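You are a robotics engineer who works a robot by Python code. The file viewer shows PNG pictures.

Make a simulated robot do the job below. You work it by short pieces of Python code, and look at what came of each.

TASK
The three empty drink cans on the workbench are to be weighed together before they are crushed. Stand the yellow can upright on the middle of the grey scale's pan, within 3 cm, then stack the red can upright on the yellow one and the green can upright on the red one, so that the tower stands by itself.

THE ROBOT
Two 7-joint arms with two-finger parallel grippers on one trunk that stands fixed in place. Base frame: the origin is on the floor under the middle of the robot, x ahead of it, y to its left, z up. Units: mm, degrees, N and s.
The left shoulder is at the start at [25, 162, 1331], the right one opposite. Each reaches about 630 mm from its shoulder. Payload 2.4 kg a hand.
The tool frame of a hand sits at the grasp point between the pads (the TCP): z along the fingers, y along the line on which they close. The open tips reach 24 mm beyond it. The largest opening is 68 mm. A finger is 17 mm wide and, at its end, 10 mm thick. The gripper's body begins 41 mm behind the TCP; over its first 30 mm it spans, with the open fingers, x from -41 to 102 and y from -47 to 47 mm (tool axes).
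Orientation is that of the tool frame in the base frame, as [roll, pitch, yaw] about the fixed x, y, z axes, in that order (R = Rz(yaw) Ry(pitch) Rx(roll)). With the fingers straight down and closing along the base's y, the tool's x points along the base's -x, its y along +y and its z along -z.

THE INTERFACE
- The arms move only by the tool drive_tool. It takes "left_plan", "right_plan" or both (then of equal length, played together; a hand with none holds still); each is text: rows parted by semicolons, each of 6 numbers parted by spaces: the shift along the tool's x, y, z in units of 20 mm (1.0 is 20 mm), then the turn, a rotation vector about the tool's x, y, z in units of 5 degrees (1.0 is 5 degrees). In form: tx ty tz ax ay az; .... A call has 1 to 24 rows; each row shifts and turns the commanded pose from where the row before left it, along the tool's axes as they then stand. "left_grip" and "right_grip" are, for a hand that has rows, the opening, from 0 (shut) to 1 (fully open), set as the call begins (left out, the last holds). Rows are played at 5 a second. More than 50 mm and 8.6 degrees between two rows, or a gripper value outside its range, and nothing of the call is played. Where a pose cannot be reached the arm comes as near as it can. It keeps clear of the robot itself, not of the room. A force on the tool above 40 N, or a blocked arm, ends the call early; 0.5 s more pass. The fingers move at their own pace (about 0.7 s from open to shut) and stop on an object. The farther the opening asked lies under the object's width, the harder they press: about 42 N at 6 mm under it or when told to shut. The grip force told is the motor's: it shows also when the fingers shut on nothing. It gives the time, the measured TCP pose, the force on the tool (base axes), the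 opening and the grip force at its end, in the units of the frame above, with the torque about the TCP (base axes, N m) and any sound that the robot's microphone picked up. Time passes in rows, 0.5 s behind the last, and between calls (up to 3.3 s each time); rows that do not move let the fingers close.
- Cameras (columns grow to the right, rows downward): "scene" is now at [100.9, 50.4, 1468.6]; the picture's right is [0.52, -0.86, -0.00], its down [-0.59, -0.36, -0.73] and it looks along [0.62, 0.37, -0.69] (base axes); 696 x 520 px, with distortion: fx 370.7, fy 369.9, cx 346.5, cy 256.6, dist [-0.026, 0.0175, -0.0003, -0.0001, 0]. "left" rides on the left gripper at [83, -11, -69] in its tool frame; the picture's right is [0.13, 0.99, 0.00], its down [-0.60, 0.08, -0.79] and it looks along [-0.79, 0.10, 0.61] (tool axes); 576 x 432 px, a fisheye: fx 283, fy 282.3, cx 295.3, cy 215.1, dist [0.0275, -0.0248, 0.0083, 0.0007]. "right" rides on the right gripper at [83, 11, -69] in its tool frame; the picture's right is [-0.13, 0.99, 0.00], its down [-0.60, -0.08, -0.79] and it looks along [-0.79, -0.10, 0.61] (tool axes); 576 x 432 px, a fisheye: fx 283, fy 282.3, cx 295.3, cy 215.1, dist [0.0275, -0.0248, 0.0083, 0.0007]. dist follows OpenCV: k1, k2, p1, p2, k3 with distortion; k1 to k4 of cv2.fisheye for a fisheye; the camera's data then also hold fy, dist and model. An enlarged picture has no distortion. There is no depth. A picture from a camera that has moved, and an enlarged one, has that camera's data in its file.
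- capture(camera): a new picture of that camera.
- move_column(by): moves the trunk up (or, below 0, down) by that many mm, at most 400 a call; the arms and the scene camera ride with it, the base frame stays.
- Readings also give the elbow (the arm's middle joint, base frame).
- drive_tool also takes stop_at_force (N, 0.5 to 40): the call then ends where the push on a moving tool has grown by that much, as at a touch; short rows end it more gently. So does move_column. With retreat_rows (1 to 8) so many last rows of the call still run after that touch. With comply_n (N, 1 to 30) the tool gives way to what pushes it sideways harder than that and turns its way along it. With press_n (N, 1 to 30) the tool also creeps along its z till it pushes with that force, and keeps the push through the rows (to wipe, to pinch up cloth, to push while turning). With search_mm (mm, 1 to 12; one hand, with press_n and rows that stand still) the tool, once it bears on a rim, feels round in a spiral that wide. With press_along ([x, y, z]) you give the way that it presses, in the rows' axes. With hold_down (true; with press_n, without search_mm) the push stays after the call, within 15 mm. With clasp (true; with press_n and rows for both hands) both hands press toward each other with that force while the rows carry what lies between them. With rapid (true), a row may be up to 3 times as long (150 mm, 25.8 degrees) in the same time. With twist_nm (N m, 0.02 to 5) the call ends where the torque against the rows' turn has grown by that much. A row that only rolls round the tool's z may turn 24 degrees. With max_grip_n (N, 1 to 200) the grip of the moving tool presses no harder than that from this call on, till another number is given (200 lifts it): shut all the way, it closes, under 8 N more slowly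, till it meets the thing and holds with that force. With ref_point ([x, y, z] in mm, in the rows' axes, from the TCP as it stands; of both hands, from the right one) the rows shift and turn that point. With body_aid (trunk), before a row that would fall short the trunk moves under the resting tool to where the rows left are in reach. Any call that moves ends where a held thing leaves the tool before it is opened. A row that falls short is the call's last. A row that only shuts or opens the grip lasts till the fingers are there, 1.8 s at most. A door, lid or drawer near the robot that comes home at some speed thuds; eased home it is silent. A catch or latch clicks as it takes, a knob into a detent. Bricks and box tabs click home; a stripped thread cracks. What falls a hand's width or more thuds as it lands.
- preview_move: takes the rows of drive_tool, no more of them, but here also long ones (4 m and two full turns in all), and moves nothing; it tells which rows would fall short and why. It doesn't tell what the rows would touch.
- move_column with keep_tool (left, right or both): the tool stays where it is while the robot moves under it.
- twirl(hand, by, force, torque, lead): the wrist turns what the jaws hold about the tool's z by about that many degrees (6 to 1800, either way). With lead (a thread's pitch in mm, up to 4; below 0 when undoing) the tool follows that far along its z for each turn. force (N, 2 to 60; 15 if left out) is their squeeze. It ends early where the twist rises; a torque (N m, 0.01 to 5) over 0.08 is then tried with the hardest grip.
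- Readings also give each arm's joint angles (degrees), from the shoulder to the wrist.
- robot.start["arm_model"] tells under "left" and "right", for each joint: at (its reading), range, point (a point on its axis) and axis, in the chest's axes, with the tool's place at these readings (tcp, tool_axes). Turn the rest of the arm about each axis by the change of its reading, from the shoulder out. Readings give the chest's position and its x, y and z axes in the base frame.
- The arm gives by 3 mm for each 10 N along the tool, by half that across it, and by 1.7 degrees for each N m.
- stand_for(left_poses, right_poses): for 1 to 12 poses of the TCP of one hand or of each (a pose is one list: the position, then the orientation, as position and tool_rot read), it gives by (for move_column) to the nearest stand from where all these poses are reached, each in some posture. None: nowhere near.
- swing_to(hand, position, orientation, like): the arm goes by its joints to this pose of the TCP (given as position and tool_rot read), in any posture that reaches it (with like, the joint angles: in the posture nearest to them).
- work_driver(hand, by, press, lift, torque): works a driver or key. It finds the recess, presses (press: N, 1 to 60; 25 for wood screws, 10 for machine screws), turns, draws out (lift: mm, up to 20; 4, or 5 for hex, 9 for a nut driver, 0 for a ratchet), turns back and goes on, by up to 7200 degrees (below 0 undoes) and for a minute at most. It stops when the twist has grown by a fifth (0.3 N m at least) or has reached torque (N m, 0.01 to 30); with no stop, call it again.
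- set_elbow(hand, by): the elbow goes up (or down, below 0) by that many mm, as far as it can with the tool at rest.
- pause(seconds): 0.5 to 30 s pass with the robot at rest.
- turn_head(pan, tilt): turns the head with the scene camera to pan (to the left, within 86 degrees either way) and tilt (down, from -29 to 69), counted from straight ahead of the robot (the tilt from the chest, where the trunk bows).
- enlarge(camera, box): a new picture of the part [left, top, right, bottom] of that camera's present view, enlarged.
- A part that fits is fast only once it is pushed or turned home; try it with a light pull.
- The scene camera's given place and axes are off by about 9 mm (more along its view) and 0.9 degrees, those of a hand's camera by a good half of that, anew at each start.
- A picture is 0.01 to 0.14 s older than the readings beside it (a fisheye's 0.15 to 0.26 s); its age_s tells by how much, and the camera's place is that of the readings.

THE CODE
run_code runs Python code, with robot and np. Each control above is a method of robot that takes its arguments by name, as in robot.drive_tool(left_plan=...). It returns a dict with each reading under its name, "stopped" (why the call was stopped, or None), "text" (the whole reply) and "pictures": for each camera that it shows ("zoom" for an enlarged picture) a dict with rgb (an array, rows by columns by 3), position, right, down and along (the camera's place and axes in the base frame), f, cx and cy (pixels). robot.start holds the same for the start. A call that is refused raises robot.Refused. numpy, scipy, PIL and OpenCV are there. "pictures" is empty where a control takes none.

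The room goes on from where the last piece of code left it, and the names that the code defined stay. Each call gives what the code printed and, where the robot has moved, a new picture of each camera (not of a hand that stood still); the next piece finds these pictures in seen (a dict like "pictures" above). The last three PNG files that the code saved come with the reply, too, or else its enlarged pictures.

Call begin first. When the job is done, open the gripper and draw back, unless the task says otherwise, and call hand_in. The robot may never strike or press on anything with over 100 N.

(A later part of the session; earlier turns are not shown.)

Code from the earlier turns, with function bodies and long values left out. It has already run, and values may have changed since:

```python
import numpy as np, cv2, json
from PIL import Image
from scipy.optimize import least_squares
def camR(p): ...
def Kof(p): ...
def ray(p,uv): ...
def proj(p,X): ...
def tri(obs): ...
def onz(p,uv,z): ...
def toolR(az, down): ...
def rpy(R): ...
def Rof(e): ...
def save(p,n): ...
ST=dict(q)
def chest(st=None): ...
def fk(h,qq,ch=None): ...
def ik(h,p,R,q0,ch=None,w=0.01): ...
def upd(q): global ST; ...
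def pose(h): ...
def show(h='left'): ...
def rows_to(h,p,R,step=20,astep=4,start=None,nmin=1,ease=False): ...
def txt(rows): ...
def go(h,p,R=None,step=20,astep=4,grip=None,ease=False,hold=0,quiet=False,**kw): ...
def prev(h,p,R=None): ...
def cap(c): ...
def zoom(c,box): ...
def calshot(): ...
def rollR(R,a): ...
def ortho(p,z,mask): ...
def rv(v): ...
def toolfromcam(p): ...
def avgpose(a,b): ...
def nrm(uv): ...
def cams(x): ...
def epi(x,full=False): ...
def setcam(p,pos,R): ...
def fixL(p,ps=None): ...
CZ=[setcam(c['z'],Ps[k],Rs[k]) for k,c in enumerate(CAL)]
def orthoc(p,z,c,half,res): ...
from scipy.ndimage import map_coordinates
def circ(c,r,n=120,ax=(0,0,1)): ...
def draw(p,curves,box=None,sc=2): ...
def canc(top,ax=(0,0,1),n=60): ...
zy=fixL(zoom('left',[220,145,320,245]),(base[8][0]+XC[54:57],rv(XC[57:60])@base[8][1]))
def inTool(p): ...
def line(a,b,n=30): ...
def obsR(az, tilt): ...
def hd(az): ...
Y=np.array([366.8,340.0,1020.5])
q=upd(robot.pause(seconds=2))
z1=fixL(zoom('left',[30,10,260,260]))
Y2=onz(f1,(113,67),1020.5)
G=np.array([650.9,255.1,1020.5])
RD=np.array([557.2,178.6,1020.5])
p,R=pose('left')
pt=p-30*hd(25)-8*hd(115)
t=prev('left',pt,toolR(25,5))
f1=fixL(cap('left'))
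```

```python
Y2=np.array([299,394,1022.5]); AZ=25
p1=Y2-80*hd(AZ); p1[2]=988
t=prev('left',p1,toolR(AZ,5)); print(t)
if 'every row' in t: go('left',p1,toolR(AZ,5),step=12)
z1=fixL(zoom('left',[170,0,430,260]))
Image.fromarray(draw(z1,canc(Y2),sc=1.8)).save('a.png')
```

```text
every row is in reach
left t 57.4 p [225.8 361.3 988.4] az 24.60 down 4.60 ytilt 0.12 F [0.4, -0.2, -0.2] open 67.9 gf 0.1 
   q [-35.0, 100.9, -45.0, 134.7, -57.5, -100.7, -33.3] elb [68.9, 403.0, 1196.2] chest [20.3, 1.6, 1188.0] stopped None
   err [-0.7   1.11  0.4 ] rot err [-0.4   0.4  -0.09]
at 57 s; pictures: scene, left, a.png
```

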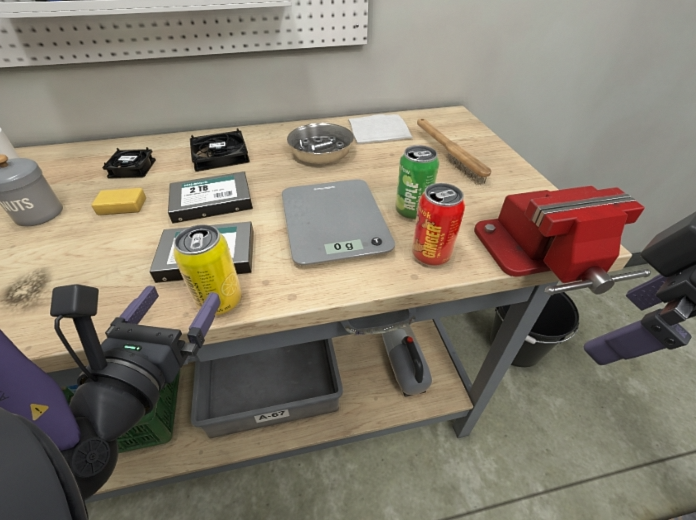

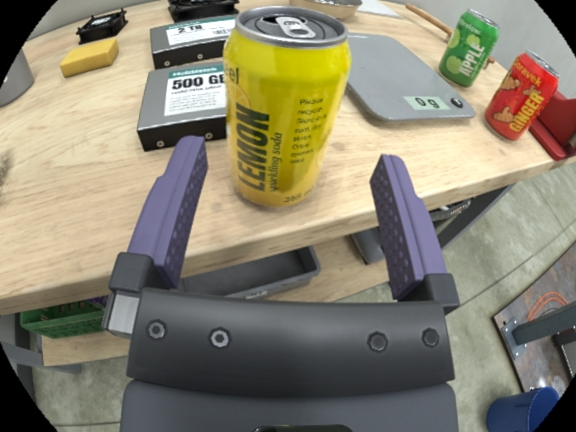

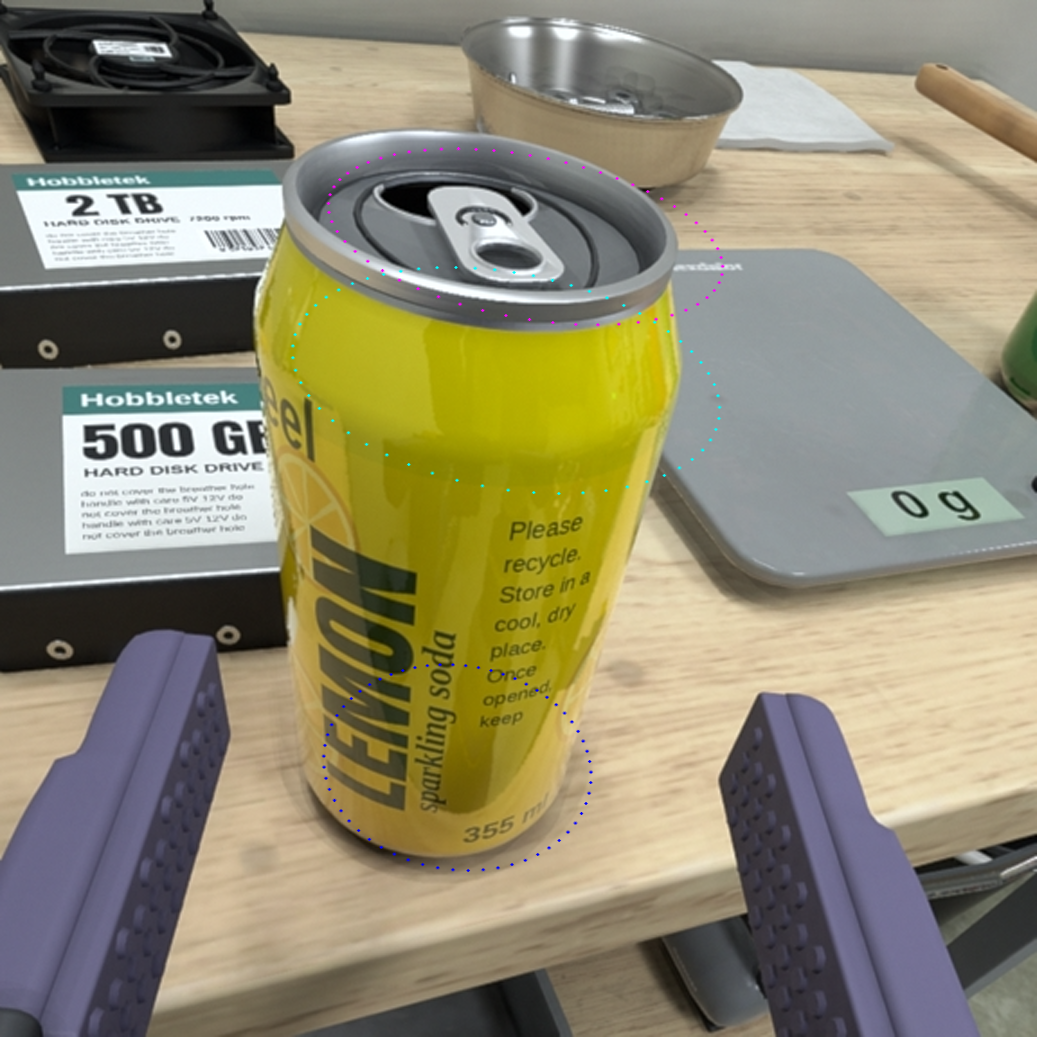

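```python
from scipy.ndimage import gaussian_filter
RB=33.05; RR_=27.3
def silh(p,top,ax,hs,rim=True):
    # silhouette points with outward 3D normals
    ax=np.array(ax,float); ax=ax/np.linalg.norm(ax); v=p['position']-top; hv=v@ax; w=v-hv*ax; d=np.linalg.norm(w); e1=w/d; e2=np.cross(ax,e1)
    X=[];Nn=[]
    a=np.arccos(min(RB/d,1))
    for sg in (1,-1):
        n=np.cos(a)*e1+sg*np.sin(a)*e2
        for h in hs: X.append(top-h*ax+RB*n); Nn.append(n)
    if rim:
        for a in np.radians(np.linspace(95,265,36)):   # far side of the rim (torus top)
            n=np.cos(a)*e1+np.sin(a)*e2; c=top-1.1*ax+(RR_-1.1)*n; t=np.cross(ax,n)
            m=np.cross(t,c-p['position']); m/=np.linalg.norm(m)
            if m@(n+ax)<0: m=-m
            X.append(c+1.1*m); Nn.append(m)
        for a in np.radians(np.linspace(-60,60,24)):   # near side: lower edge of the rim
            n=np.cos(a)*e1+np.sin(a)*e2; X.append(top-RIMH*ax+(RR_-0.3)*n); Nn.append(-ax)
    return np.array(X),np.array(Nn)
RIMH=3.0
def fingermask(p,ps,half=34):
    m=np.ones(p['rgb'].shape[:2],np.uint8)
    for b in ([(-10,10),(half-1,half+16),(-45,25.5)],[(-10,10),(-half-16,-half+1),(-45,25.5)],[(-30,22),(-50,50),(-50,-39)]):
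        C=np.array([[x_,y_,z_] for x_ in b[0] for y_ in b[1] for z_ in b[2]],float)@ps[1].T+ps[0]
        cv2.fillConvexPoly(m,cv2.convexHull(np.clip(proj(p,C),-5000,5000).astype(np.int32)),0)
    return m
def fitcan(p,top,ax=(0,0,1),hs=np.linspace(21,108,30),mask=None,ranges=(7,3,1.5,0.8),rim=True,fixz=False,tilt=False,verbose=True):
    lab=gaussian_filter(cv2.cvtColor(p['rgb'],cv2.COLOR_RGB2LAB).astype(float),(0.8,0.8,0))*[1,1.5,1.5]
    x=np.r_[np.array(top,float),0,0]; ax0=np.array(ax,float); H,W_=lab.shape[:2]; z0=x[2]
    axf=lambda x: ax0+np.array([x[3],x[4],0])/100
    for rg_ in ranges:
        X,Nn=silh(p,x[:3],axf(x),hs,rim); uv=proj(p,X); du=proj(p,X+Nn*0.5)-uv
        # image normal from the curve's tangent
        nh=len(hs); tg=np.zeros_like(uv)
        for a,b in ([(0,nh),(nh,2*nh)]+([(2*nh,2*nh+36),(2*nh+36,len(uv))] if rim else [])): tg[a:b]=np.gradient(uv[a:b],axis=0)
        n=np.c_[-tg[:,1],tg[:,0]]; n/=np.linalg.norm(n,axis=1)[:,None]; n*=np.sign((n*du).sum(1))[:,None]
        ppm=p['f']/((X-p['position'])@camR(p)[:,2]); s=np.linspace(-1,1,81)
        S=np.maximum(rg_*ppm,2)[:,None]*s; U=uv[:,None]+S[...,None]*n[:,None]
        g=np.sqrt(sum((map_coordinates(lab[...,c],[U[...,1]+.5*n[:,1:2],U[...,0]+.5*n[:,0:1]],order=1)-map_coordinates(lab[...,c],[U[...,1]-.5*n[:,1:2],U[...,0]-.5*n[:,0:1]],order=1))**2 for c in range(3)))
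        k=(g*np.exp(-s**2*0.7)).argmax(1); E=U[np.arange(len(U)),k]; gm=g[np.arange(len(U)),k]
        ok=(gm>3)&(U.min((1,2))>2)&(U[...,0].max(1)<W_-2)&(U[...,1].max(1)<H-2)
        if mask is not None: ok&=map_coordinates(mask,[U[...,1],U[...,0]],order=0).min(1)>0
        def f(y):
            r_=(((proj(p,silh(p,y[:3],axf(y),hs,rim)[0])-E)*n).sum(1)/ppm)[ok]
            return np.r_[r_,(y[2]-z0)*(10 if fixz else 0.001),y[3:]*(0.02 if tilt else 10)]
        so=least_squares(f,x,loss='cauchy',f_scale=max(0.15,rg_/10)); x=so.x
    if verbose: print('fit',x,'n',ok.sum(),'med res %.2f'%np.median(np.abs(so.fun[:-3])))
    X,_=silh(p,x[:3],axf(x),hs,rim)
    return x[:3],axf(x),[(X[ok],(255,0,255)),(X[~ok],(0,0,255))] if (~ok).any() else [(X,(255,0,255))]
def lpose(p): return avgpose(pose('left'),toolfromcam(p))
def lookcan(top,box=(170,0,430,260),name='a.png',**kw):
    z=zoom('left',box); ps=lpose(z); z=fixL(z,ps)
    t,ax,cv_=fitcan(z,top,mask=fingermask(z,ps,ST['left_opening']/2),**kw)
    if name: Image.fromarray(draw(z,cv_,sc=1.6)).save(name)
    # can axis in the tool frame at the tool's x=0 plane
    tt=ps[1].T@(t-ps[0]); aa=ps[1].T@ax; c=tt-aa*tt[0]/aa[0]
    print('top',t,'| in tool: top',tt,'axis at pads y %.2f z %.2f'%(c[1],c[2]))
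    return t,c,ps,z
t,c,ps,z1=lookcan(Y2+6*hd(115))
f1=fixL(cap('left')); print(proj(f1,(522.1,259.6,917)))
```

```text
fit [ 300.68  401.51 1022.95    0.     -0.  ] n 120 med res 0.17
top [ 300.68  401.51 1022.95] | in tool: top [41.11 -5.45 82.5 ] axis at pads y -5.56 z 85.82
[[458.87 105.53]]
at 57 s; pictures: a.png
```

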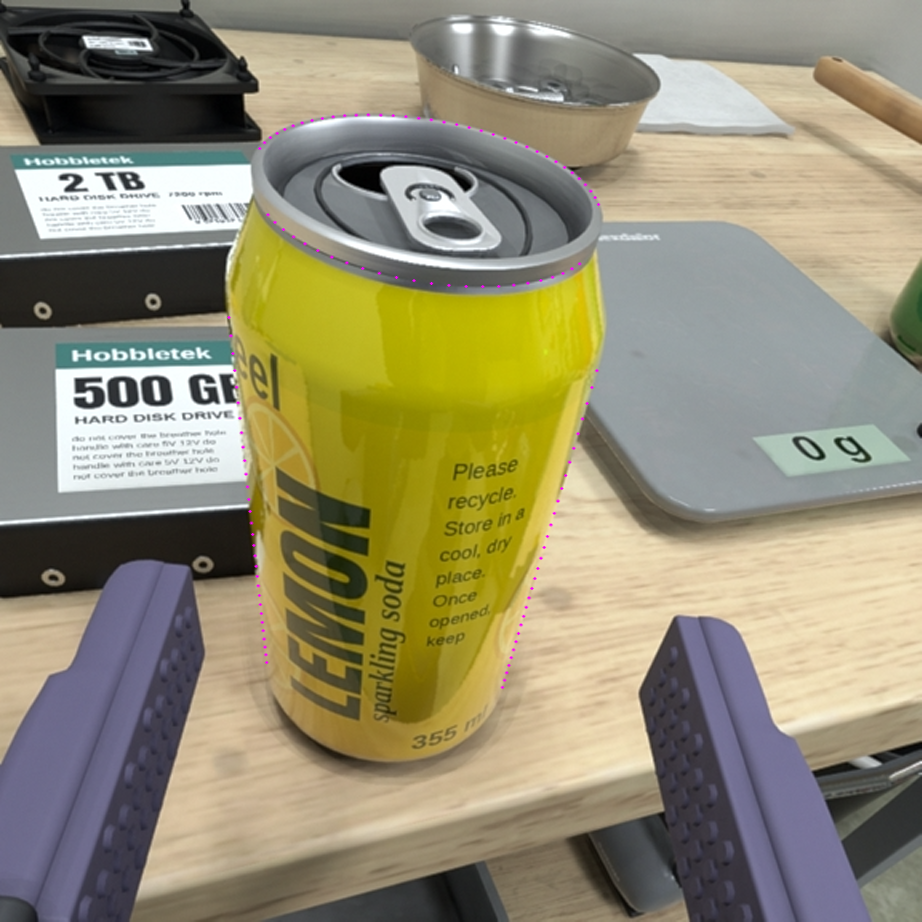

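```python
m1=fingermask(z1,ps)
for RIMH in (3.0,3.5,4.0):
  for RR_ in (27.3,27.6,27.9,28.2):
    print(RIMH,RR_,end=' '); fitcan(z1,t,mask=m1,ranges=(2,1,0.8))
```

```text
3.0 27.3 fit [ 300.67  401.56 1022.93    0.     -0.  ] n 120 med res 0.19
3.0 27.6 fit [ 299.83  401.49 1022.63   -0.81   -0.01] n 120 med res 0.14
3.0 27.9 fit [ 300.16  401.42 1022.53   -0.01   -0.  ] n 119 med res 0.13
3.0 28.2 fit [ 300.62  401.6  1022.4    -0.     -0.  ] n 119 med res 0.14
3.5 27.3 fit [ 299.69  401.4  1023.06   -1.11   -0.  ] n 120 med res 0.12
3.5 27.6 fit [ 300.4   401.51 1022.67   -0.     -0.  ] n 119 med res 0.13
3.5 27.9 fit [ 300.73  401.58 1022.68   -0.     -0.  ] n 120 med res 0.11
3.5 28.2 fit [ 301.13  401.72 1022.58    0.     -0.  ] n 119 med res 0.14
4.0 27.3 fit [ 300.36  401.42 1023.07   -0.     -0.  ] n 120 med res 0.12
4.0 27.6 fit [ 300.65  401.56 1022.99    0.      0.  ] n 119 med res 0.10
4.0 27.9 fit [ 301.57  402.   1022.67    0.      0.  ] n 119 med res 0.10
4.0 28.2 fit [ 302.62  402.41 1022.29    0.      0.01] n 120 med res 0.15
at 57 s; pictures: none, as the robot has not moved
```

```python
RIMH=4.0; RR_=27.7
_ls=least_squares
def fitcan(p,top,ax=(0,0,1),hs=np.linspace(20,108,30),mask=None,ranges=(7,3,1.5,0.8),rim=True,fixz=False,tilt=False,verbose=True):
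    lab=gaussian_filter(cv2.cvtColor(p['rgb'],cv2.COLOR_RGB2LAB).astype(float),(0.8,0.8,0))*[1,1.5,1.5]
    x=np.r_[np.array(top,float),0,0]; ax0=np.array(ax,float); H,W_=lab.shape[:2]
    free=np.array([1,1,not fixz,tilt,tilt],bool)
    axf=lambda x: ax0+np.array([x[3],x[4],0])/100
    for rg_ in ranges:
        X,Nn=silh(p,x[:3],axf(x),hs,rim); uv=proj(p,X); du=proj(p,X+Nn*0.5)-uv
        nh=len(hs); tg=np.zeros_like(uv)
        for a,b in ([(0,nh),(nh,2*nh)]+([(2*nh,2*nh+36),(2*nh+36,len(uv))] if rim else [])): tg[a:b]=np.gradient(uv[a:b],axis=0)
        n=np.c_[-tg[:,1],tg[:,0]]; n/=np.linalg.norm(n,axis=1)[:,None]; n*=np.sign((n*du).sum(1))[:,None]
        ppm=p['f']/((X-p['position'])@camR(p)[:,2]); s=np.linspace(-1,1,81)
        S=np.maximum(rg_*ppm,2)[:,None]*s; U=uv[:,None]+S[...,None]*n[:,None]
        g=np.sqrt(sum((map_coordinates(lab[...,c],[U[...,1]+.5*n[:,1:2],U[...,0]+.5*n[:,0:1]],order=1)-map_coordinates(lab[...,c],[U[...,1]-.5*n[:,1:2],U[...,0]-.5*n[:,0:1]],order=1))**2 for c in range(3)))
        k=(g*np.exp(-s**2*0.7)).argmax(1); E=U[np.arange(len(U)),k]; gm=g[np.arange(len(U)),k]
        ok=(gm>3)&(U.min((1,2))>2)&(U[...,0].max(1)<W_-2)&(U[...,1].max(1)<H-2)
        if mask is not None: ok&=map_coordinates(mask,[U[...,1],U[...,0]],order=0).min(1)>0
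        def f(d):
            y=x.copy(); y[free]+=d
            return (((proj(p,silh(p,y[:3],axf(y),hs,rim)[0])-E)*n).sum(1)/ppm)[ok]
        so=least_squares(f,np.zeros(free.sum()),loss='cauchy',f_scale=max(0.15,rg_/10)); x[free]+=so.x
    if verbose: print('fit',x,'n',ok.sum(),'med res %.2f'%np.median(np.abs(so.fun)))
    X,_=silh(p,x[:3],axf(x),hs,rim)
    return x[:3],axf(x),[(X[ok],(255,0,255)),(X[~ok],(0,0,255))] if (~ok).any() else [(X,(255,0,255))]
for k in (2,7): fitcan(CZ[k],(650.9,255.1,1022),ranges=(3,1.5,1))
fitcan(zy,(366.8,340,1022),ranges=(3,1.5,1))
def rel(h,dx=0,dy=0,dz=0,rot=(0,0,0),step=5,hold=1,**kw):
    d=np.array([dx,dy,dz],float); n=max(1,int(np.ceil(np.linalg.norm(d)/step)))
    rows=[np.r_[d/n/20,np.array(rot)/5/n]]*n+[np.zeros(6)]*hold
    q=upd(robot.drive_tool(**{h+'_plan':txt(rows)},**kw)); show(h)
    if 'sound' in q['text']: print(q['text'])
    return q
rel('left',dy=-5.6,dz=26)
t,c,ps,z2=lookcan((300.7,401.6,1022.9))
```

```text
fit [ 664.17  254.22 1010.      0.      0.  ] n 120 med res 0.25
fit [ 659.17  254.36 1013.75    0.      0.  ] n 120 med res 0.21
fit [ 368.42  339.93 1016.17    0.      0.  ] n 120 med res 0.17
left t 58.9 p [247.  376.6 986. ] az 25.00 down 4.60 ytilt 0.06 F [0.5, 0.4, 0.8] open 67.9 gf 0.0 
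   q [-32.5, 101.7, -42.3, 130.3, -53.5, -94.8, -31.1] elb [70.0, 398.7, 1201.7] chest [20.5, 1.6, 1188.0] stopped None
fit [ 306.07  399.93 1022.23    0.      0.  ] n 119 med res 0.08
top [ 306.07  399.93 1022.23] | in tool: top [41.46  3.25 60.62] axis at pads y 3.20 z 63.98
at 59 s; pictures: scene, left, a.png
```

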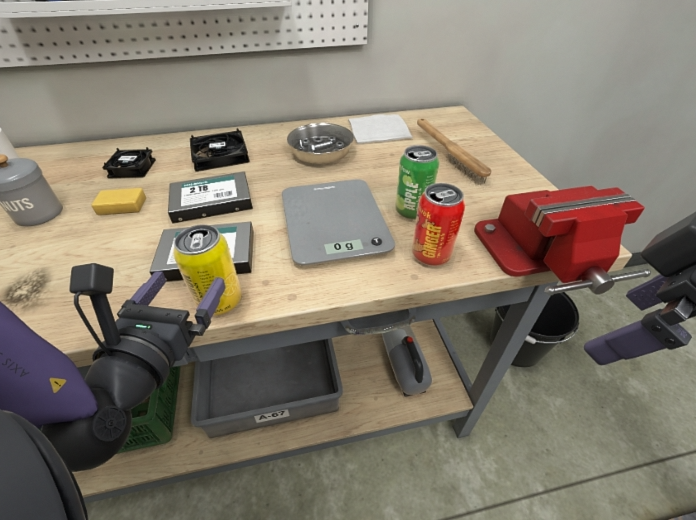

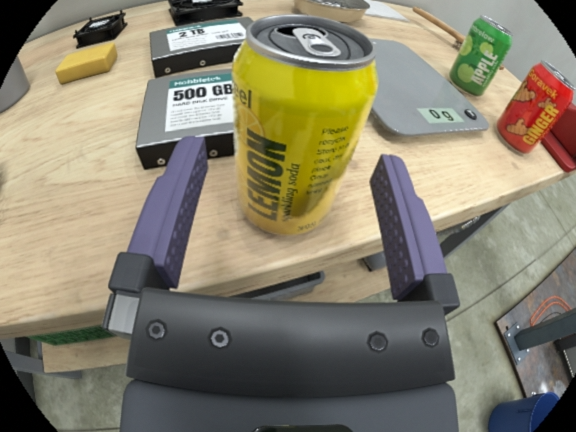

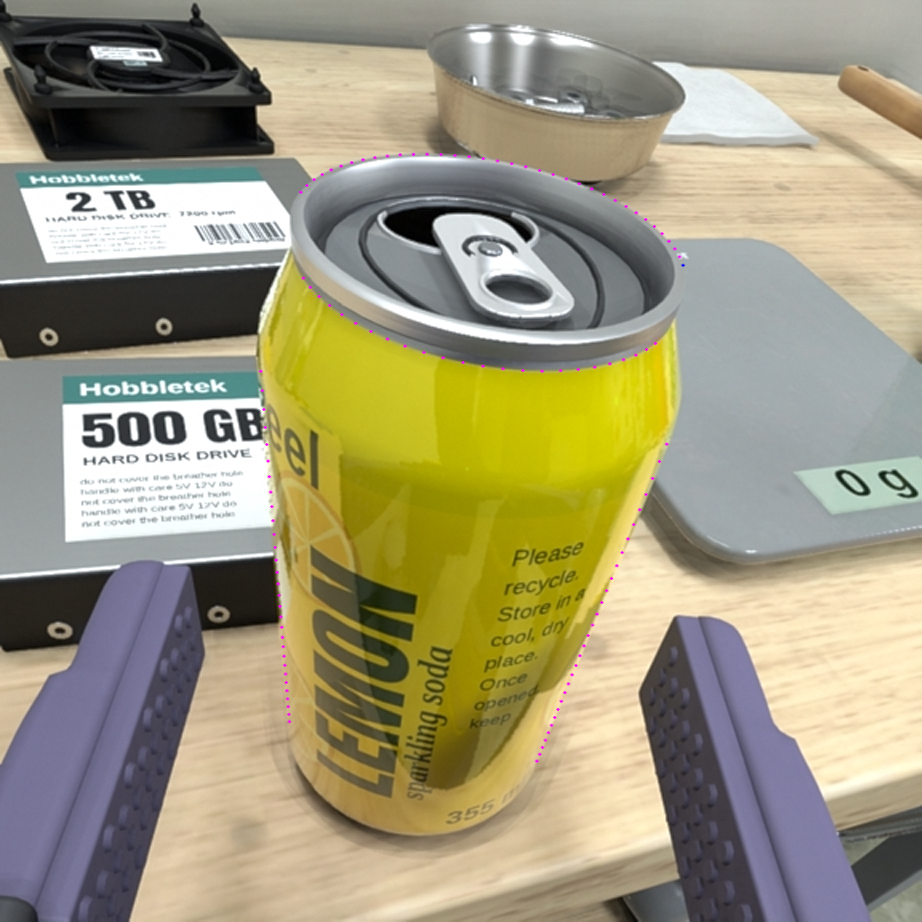

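```python
q=upd(robot.pause(seconds=1)); show()
t,c,ps,z2=lookcan(t,name=None)
q=upd(robot.pause(seconds=1)); show()
t,c,ps,z2=lookcan(t,name=None)
f1=fixL(cap('left')); print(proj(f1,(522.1,259.6,917)))
Image.fromarray(draw(f1,[(circ((522.1,259.6,917),9,16),(255,0,255))]+canc(G+[0,0,2],n=24)+canc(RD+[0,0,2],n=24),(380,0,576,170),5)).save('b.png')
```

```text
left t 59.9 p [246.7 376.4 986.1] az 24.80 down 4.60 ytilt 0.07 F [-0.4, 0.5, 0.1] open 67.9 gf 0.1 
   q [-32.5, 101.7, -42.3, 130.4, -53.5, -94.9, -31.1] elb [70.0, 398.7, 1201.7] chest [20.4, 1.6, 1188.0] stopped None
fit [ 302.57  397.5  1022.53    0.      0.  ] n 118 med res 0.10
top [ 302.57  397.5  1022.53] | in tool: top [41.31  3.83 56.79] axis at pads y 3.76 z 60.13
left t 60.9 p [246.7 376.4 986.1] az 24.80 down 4.60 ytilt 0.07 F [-0.6, 0.5, -0.2] open 67.9 gf 0.1 
   q [-32.5, 101.7, -42.3, 130.4, -53.5, -94.9, -31.1] elb [70.0, 398.7, 1201.7] chest [20.4, 1.6, 1188.0] stopped None
fit [ 302.58  397.51 1022.53    0.      0.  ] n 118 med res 0.09
top [ 302.58  397.51 1022.53] | in tool: top [41.31  3.83 56.81] axis at pads y 3.77 z 60.15
[[471.02 117.32]]
at 61 s; pictures: scene, b.png
```

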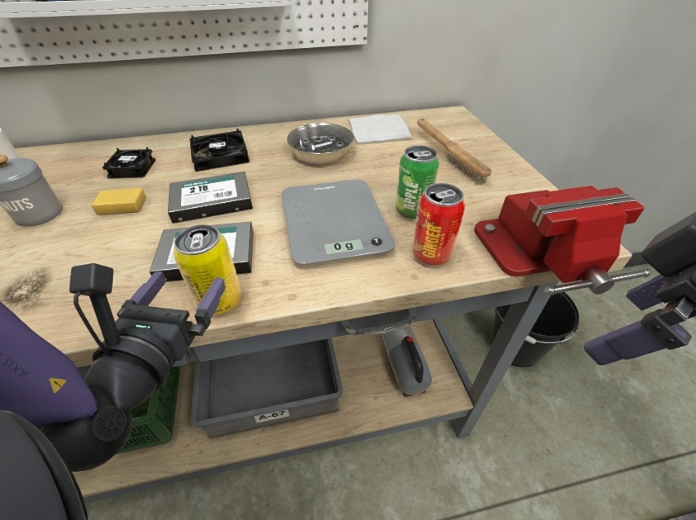

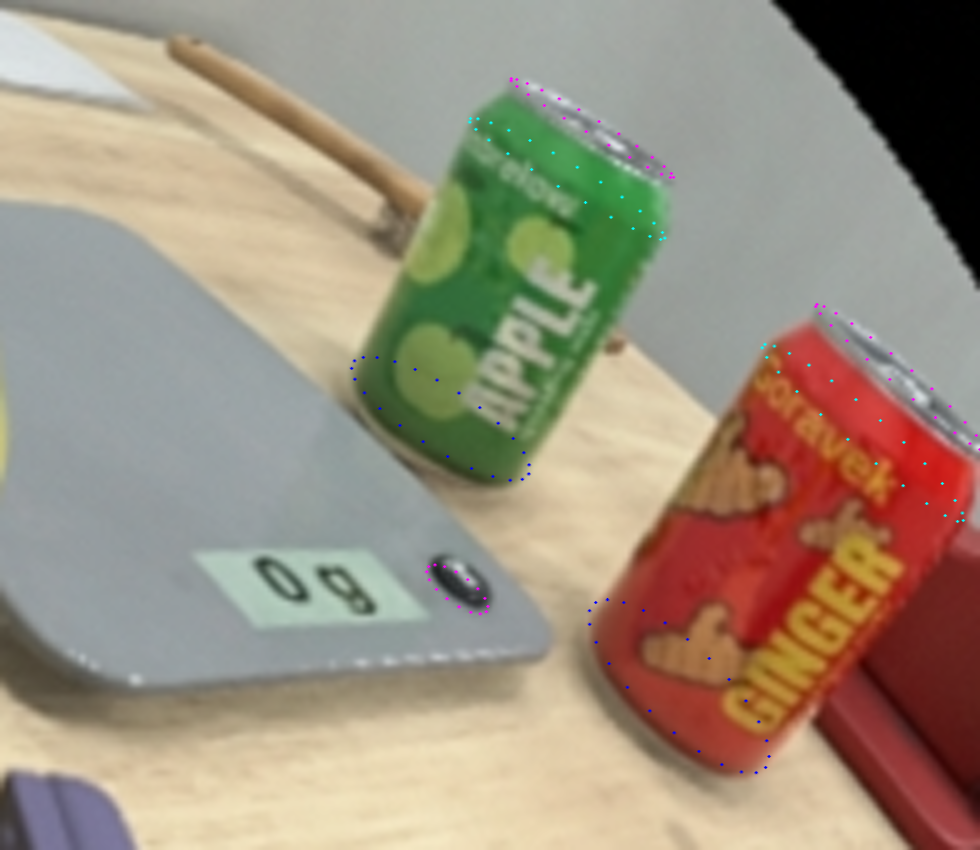

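```python
def settle(s=1.0): return upd(robot.pause(seconds=s))
rel('left',dy=3.5,dz=16,step=4); settle()
t,c,ps,z3=lookcan(t,box=(160,0,440,280))
```

```text
left t 62.3 p [263.1 380.  984.6] az 25.10 down 4.50 ytilt 0.08 F [-0.6, -0.1, 0.9] open 67.9 gf 0.1 
   q [-31.1, 100.7, -39.5, 128.1, -51.5, -90.7, -32.0] elb [67.6, 400.7, 1196.5] chest [20.5, 1.6, 1188.0] stopped None
fit [ 302.5   397.54 1022.56    0.      0.  ] n 117 med res 0.13
top [ 302.5   397.54 1022.56] | in tool: top [41.47  1.38 40.47] axis at pads y 1.32 z 43.77
at 63 s; pictures: scene, left, a.png
```

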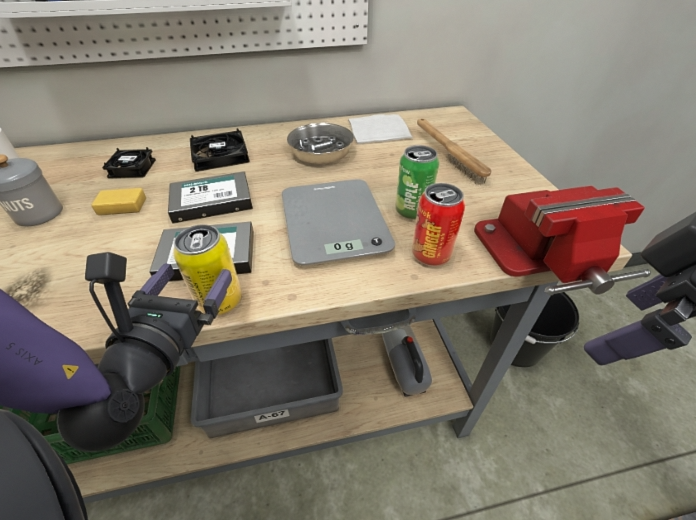

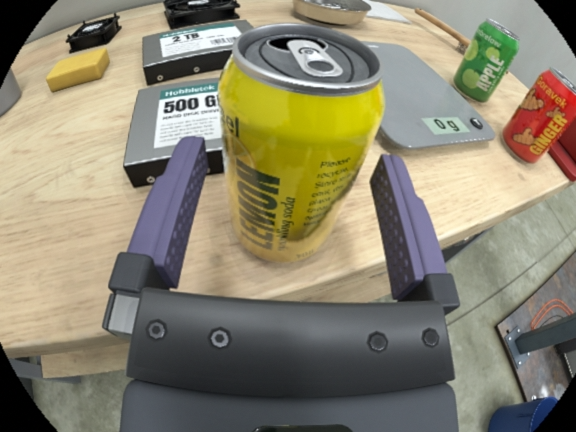

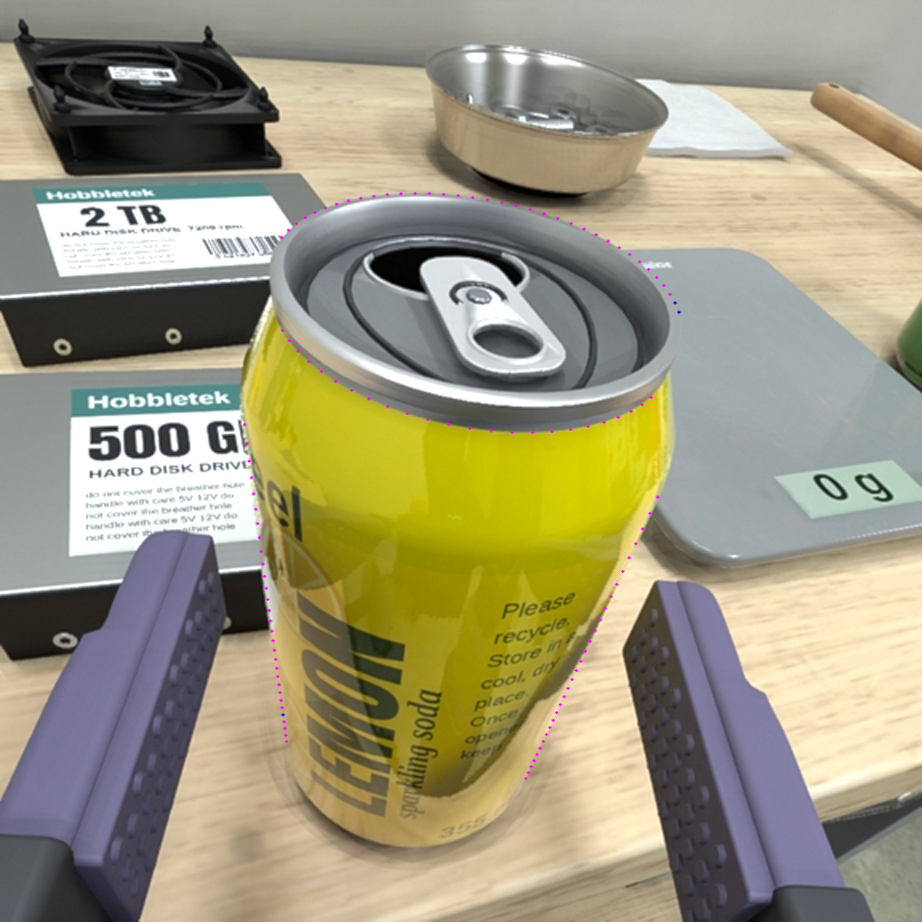

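```python
m3=fingermask(z3,ps)
for RIMH in (3.5,4.0,4.5):
  for RR_ in (27.1,27.3,27.5):
    print(RIMH,RR_); fitcan(z2,t,ranges=(2,1,0.8),hs=np.linspace(19,80,30)); fitcan(z3,t,mask=m3,ranges=(2,1,0.8),hs=np.linspace(19,80,30))
```

```text
3.5 27.1
fit [ 301.81  397.4  1022.27    0.      0.  ] n 120 med res 0.17
fit [ 301.67  397.43 1022.24    0.      0.  ] n 120 med res 0.15
3.5 27.3
fit [ 301.82  397.4  1022.37    0.      0.  ] n 120 med res 0.14
fit [ 301.77  397.46 1022.31    0.      0.  ] n 120 med res 0.14
3.5 27.5
fit [ 301.91  397.39 1022.42    0.      0.  ] n 120 med res 0.13
fit [ 301.85  397.48 1022.39    0.      0.  ] n 120 med res 0.11
4.0 27.1
fit [ 302.06  397.42 1022.56    0.      0.  ] n 120 med res 0.13
fit [ 301.88  397.48 1022.54    0.      0.  ] n 120 med res 0.12
4.0 27.3
fit [ 301.95  397.38 1022.77    0.      0.  ] n 120 med res 0.13
fit [ 302.07  397.5  1022.53    0.      0.  ] n 120 med res 0.16
4.0 27.5
fit [ 302.23  397.45 1022.66    0.      0.  ] n 120 med res 0.08
fit [ 302.19  397.51 1022.63    0.      0.  ] n 119 med res 0.12
4.5 27.1
fit [ 302.25  397.47 1022.86    0.      0.  ] n 120 med res 0.11
fit [ 301.99  397.5  1022.93    0.      0.  ] n 120 med res 0.12
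4.5 27.3
fit [ 302.49  397.55 1022.77    0.      0.  ] n 120 med res 0.11
fit [ 302.46  397.54 1022.74    0.      0.  ] n 120 med res 0.18
4.5 27.5
fit [ 302.83  397.64 1022.61    0.      0.  ] n 120 med res 0.14
fit [ 302.74  397.61 1022.65    0.      0.  ] n 119 med res 0.20
at 63 s; pictures: none, as the robot has not moved
```

```python
RIMH=4.0; RR_=27.4
rel('left',dy=1.4,dz=10,step=3); settle()
t,c,ps,z4=lookcan(t,box=(160,0,440,280),hs=np.linspace(19,80,30),ranges=(3,1.5,0.8))
```

```text
left t 64.3 p [272.9 383.1 981.9] az 24.90 down 4.70 ytilt 0.07 F [0.2, 0.1, 0.1] open 67.9 gf 0.0 
   q [-30.2, 99.7, -37.5, 126.7, -50.5, -87.9, -33.0] elb [67.0, 401.3, 1196.8] chest [20.5, 1.7, 1188.0] stopped None
fit [ 302.68  397.45 1021.76    0.      0.  ] n 102 med res 0.11
top [ 302.68  397.45 1021.76] | in tool: top [41.62 -0.96 30.21] axis at pads y -1.01 z 33.57
at 65 s; pictures: scene, left, a.png
```

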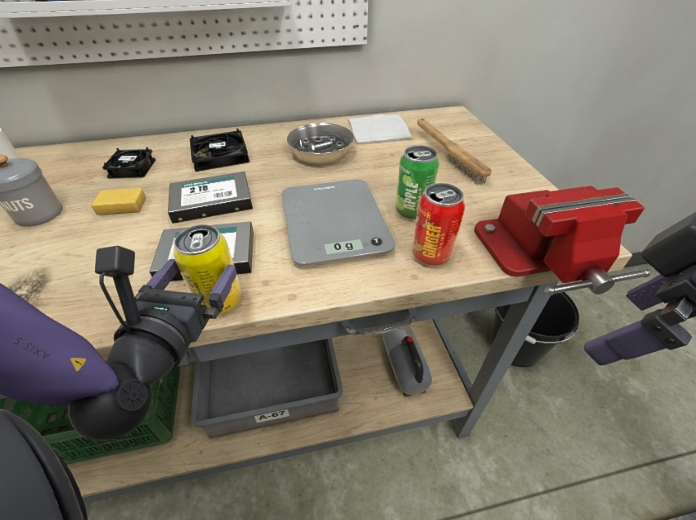

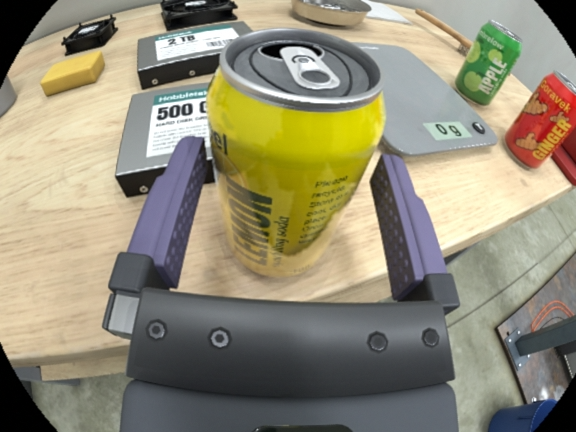

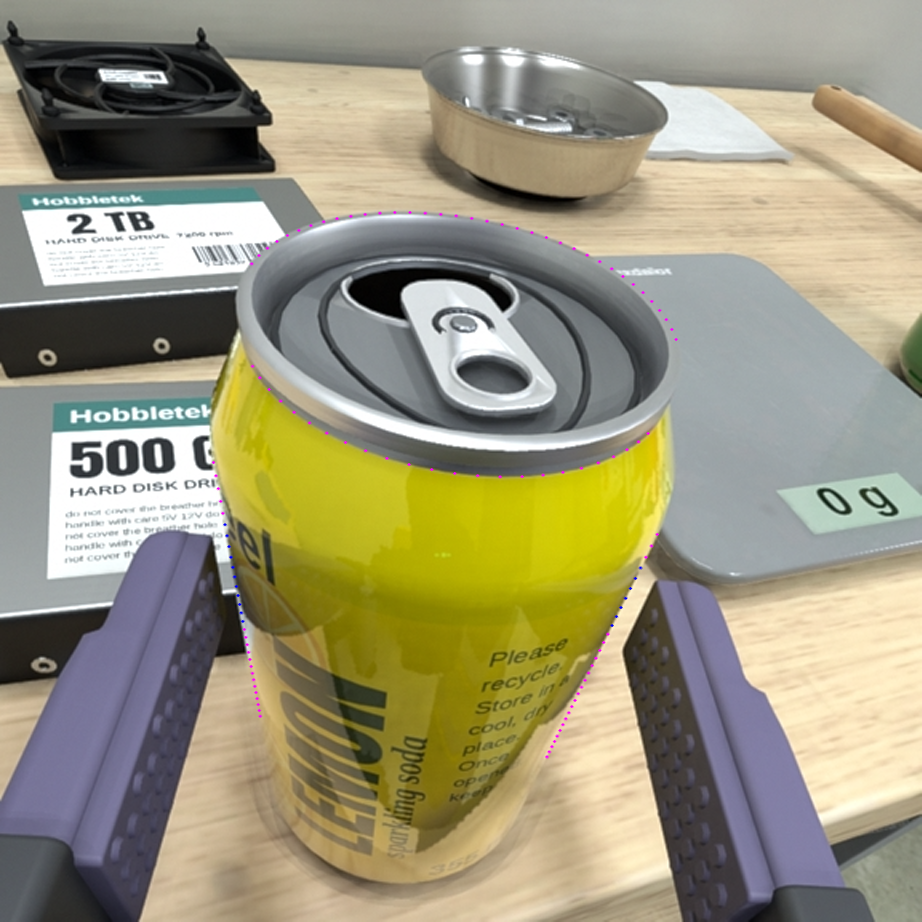

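```python
rel('left',dy=-0.8,dz=3,step=1.5); rel('left',dz=6,step=2); settle()
t,c,ps,z5=lookcan(t,box=(160,0,440,280),hs=np.linspace(19,80,30),ranges=(3,1.5,0.8))
```

```text
left t 66.2 p [274.5 383.8 983.7] az 25.00 down 4.60 ytilt 0.07 F [0.8, -0.9, 0.3] open 67.9 gf 0.0 
   q [-29.9, 99.9, -37.2, 126.2, -50.1, -87.2, -32.8] elb [68.8, 400.0, 1196.9] chest [20.5, 1.6, 1188.0] stopped None
left t 67.1 p [281.2 386.7 983.8] az 24.90 down 4.60 ytilt 0.06 F [-0.7, 0.5, 0.3] open 67.9 gf 0.1 
   q [-29.4, 99.4, -36.1, 124.9, -49.5, -85.4, -33.0] elb [64.4, 402.1, 1194.5] chest [20.5, 1.7, 1188.0] stopped None
fit [ 303.04  397.39 1022.16    0.      0.  ] n 93 med res 0.19
top [ 303.04  397.39 1022.16] | in tool: top [40.32 -0.67 21.11] axis at pads y -0.69 z 24.43
at 68 s; pictures: scene, left, a.png
```

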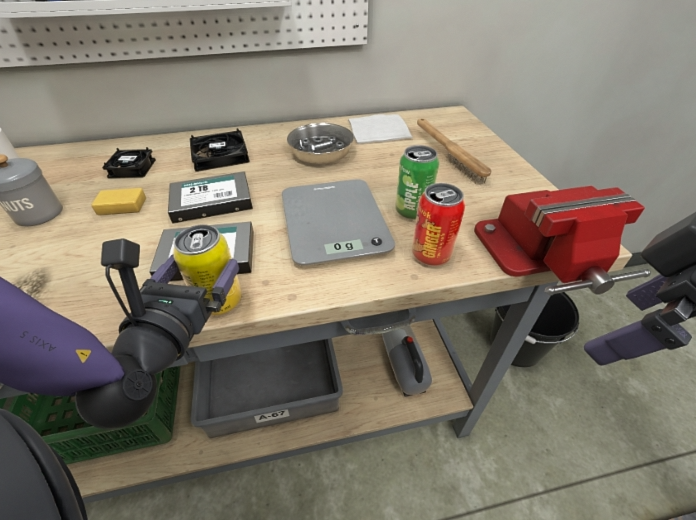

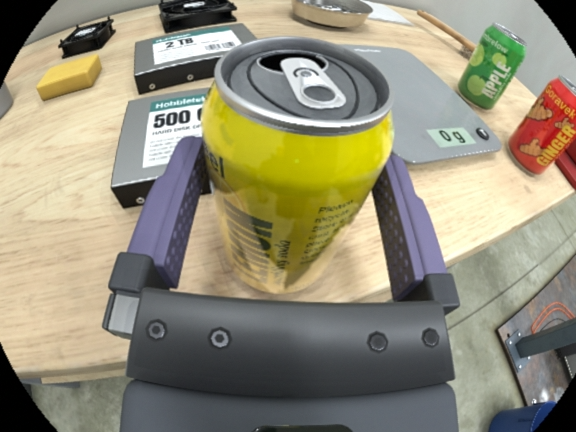

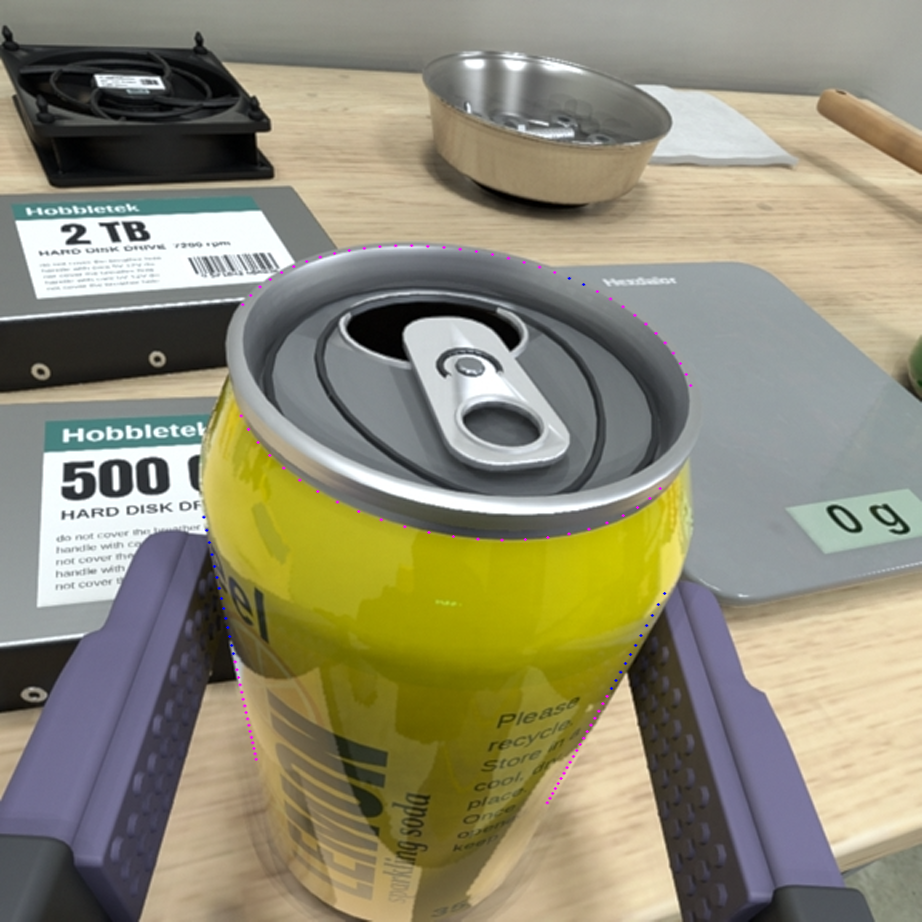

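```python
rel('left',dy=-0.3,dz=14,step=2); settle()
t,c,ps,z6=lookcan(t,box=(150,10,450,300),hs=np.linspace(19,80,30),ranges=(3,1.5,0.8))
```

```text
left t 70.0 p [293.2 392.9 979.2] az 24.80 down 4.70 ytilt 0.07 F [-0.2, -0.5, 0.6] open 67.9 gf 0.1 
   q [-28.5, 97.5, -33.7, 121.9, -48.9, -81.2, -33.9] elb [62.4, 400.9, 1187.9] chest [20.6, 1.7, 1188.0] stopped None
fit [ 303.16  399.05 1020.87    0.      0.  ] n 92 med res 0.21
top [ 303.16  399.05 1020.87] | in tool: top [41.72 -0.84  8.49] axis at pads y -0.90 z 11.91
at 71 s; pictures: scene, left, a.png
```

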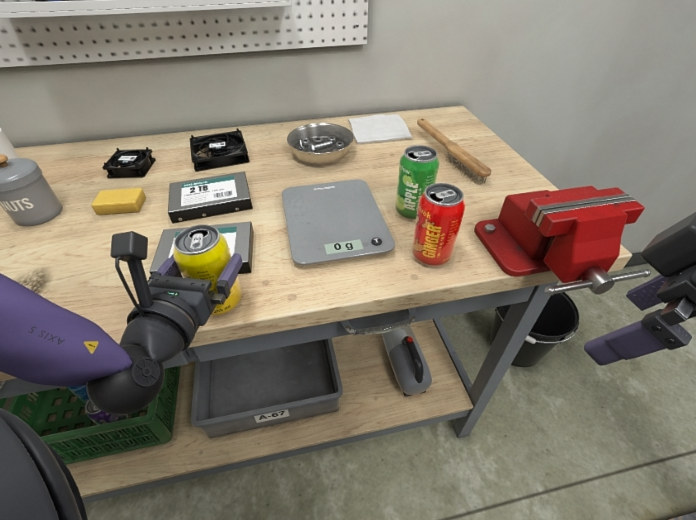

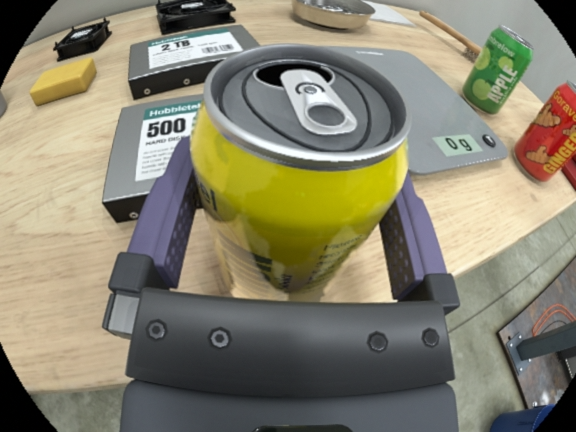

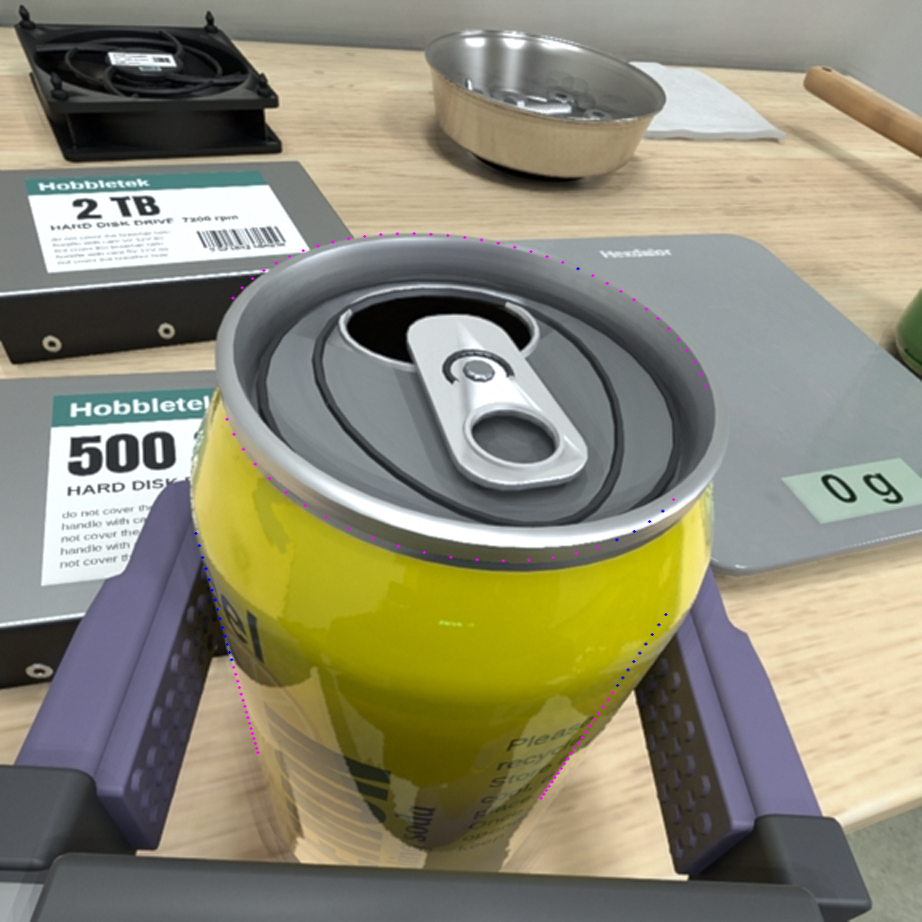

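```python
def still(n): return '; '.join(['0 0 0 0 0 0']*n)
q=upd(robot.drive_tool(left_plan=still(8),left_grip=0,max_grip_n=4)); show(); settle(); show()
t,c,ps,z7=lookcan((303,397.5,1022),box=(150,10,450,300),hs=np.linspace(19,80,30),ranges=(2,1,0.8))
```

```text
left t 73.4 p [293.1 392.7 979.5] az 24.69 down 4.80 ytilt 0.21 F [0.4, 0.2, 0.9] open 64.7 gf 5.2 
   q [-28.4, 97.8, -33.8, 122.1, -48.6, -81.2, -33.6] elb [64.0, 400.4, 1189.5] chest [20.5, 1.6, 1188.0] stopped None
left t 74.4 p [293.1 392.7 979.5] az 24.69 down 4.80 ytilt 0.21 F [-0.5, 0.7, 2.0] open 64.7 gf 5.9 
   q [-28.4, 97.8, -33.8, 122.1, -48.6, -81.2, -33.6] elb [64.0, 400.4, 1189.5] chest [20.5, 1.6, 1188.0] stopped None
fit [ 303.69  398.64 1020.7     0.      0.  ] n 88 med res 0.22
top [ 303.69  398.64 1020.7 ] | in tool: top [41.26 -0.77  9.03] axis at pads y -0.92 z 12.48
at 74 s; pictures: scene, left, a.png
```

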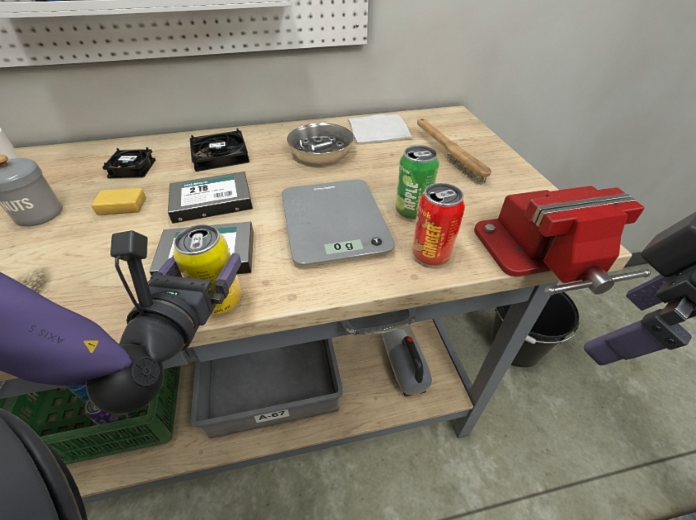

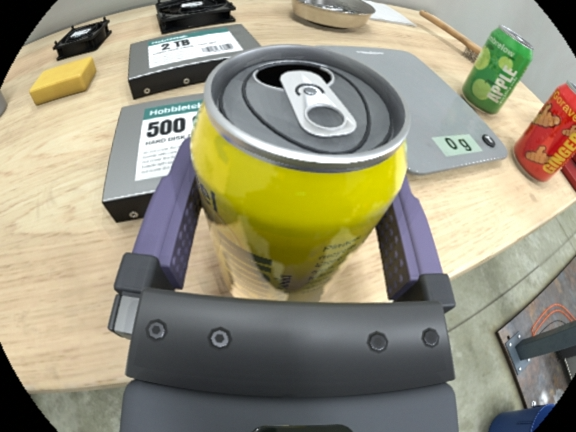

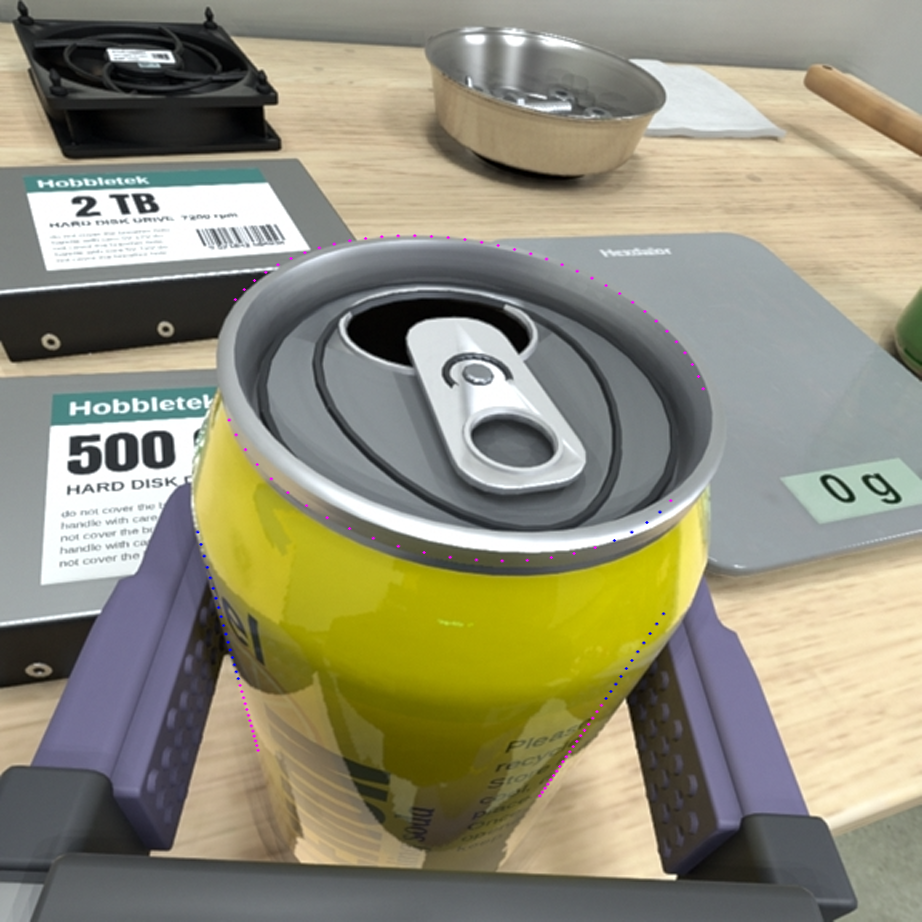

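```python
pg,Rg=pose('left'); ZG_Y=980.0
go('left',pg+[0,0,60],Rg,step=10,ease=True)
S=np.array([547.,363.5]); AZS=22
pt=np.r_[S,1040]-10.5*hd(AZS)
t_=prev('left',pt,toolR(AZS,4.7)); print(t_)
if 'every row' in t_ and ST['left_opening']>60:
    go('left',pt,toolR(AZS,4.7),step=18,ease=True)
settle()
save(zoom('scene',[250,100,420,270]),'s.png'); save(zoom('right',[240,150,370,270]),'r.png')
```

```text
left t 76.8 p [ 294.4  391.8 1042. ] az 24.89 down 5.00 ytilt 0.20 F [0.0, 0.4, 0.0] open 64.7 gf 5.6 
   q [-21.4, 118.6, -43.2, 133.8, -39.6, -86.8, -23.5] elb [90.8, 381.5, 1269.3] chest [20.3, 1.1, 1186.5] stopped None
   err [ 1.3 -0.9  2.5] rot err [ 0.2  -0.2  -0.01]
every row is in reach
left t 82.0 p [ 537.   361.6 1040.1] az 21.70 down 4.40 ytilt -0.08 F [1.1, -0.7, -1.0] open 64.7 gf 5.7 
   q [39.7, 46.5, -32.6, 78.7, -23.1, -35.4, -102.5] elb [155.7, 327.7, 1054.8] chest [21.5, 1.6, 1185.9] stopped None
   err [-0.26  2.03  0.1 ] rot err [-0.3   0.3   0.11]
at 83 s; pictures: scene, left, s.png, r.png
```

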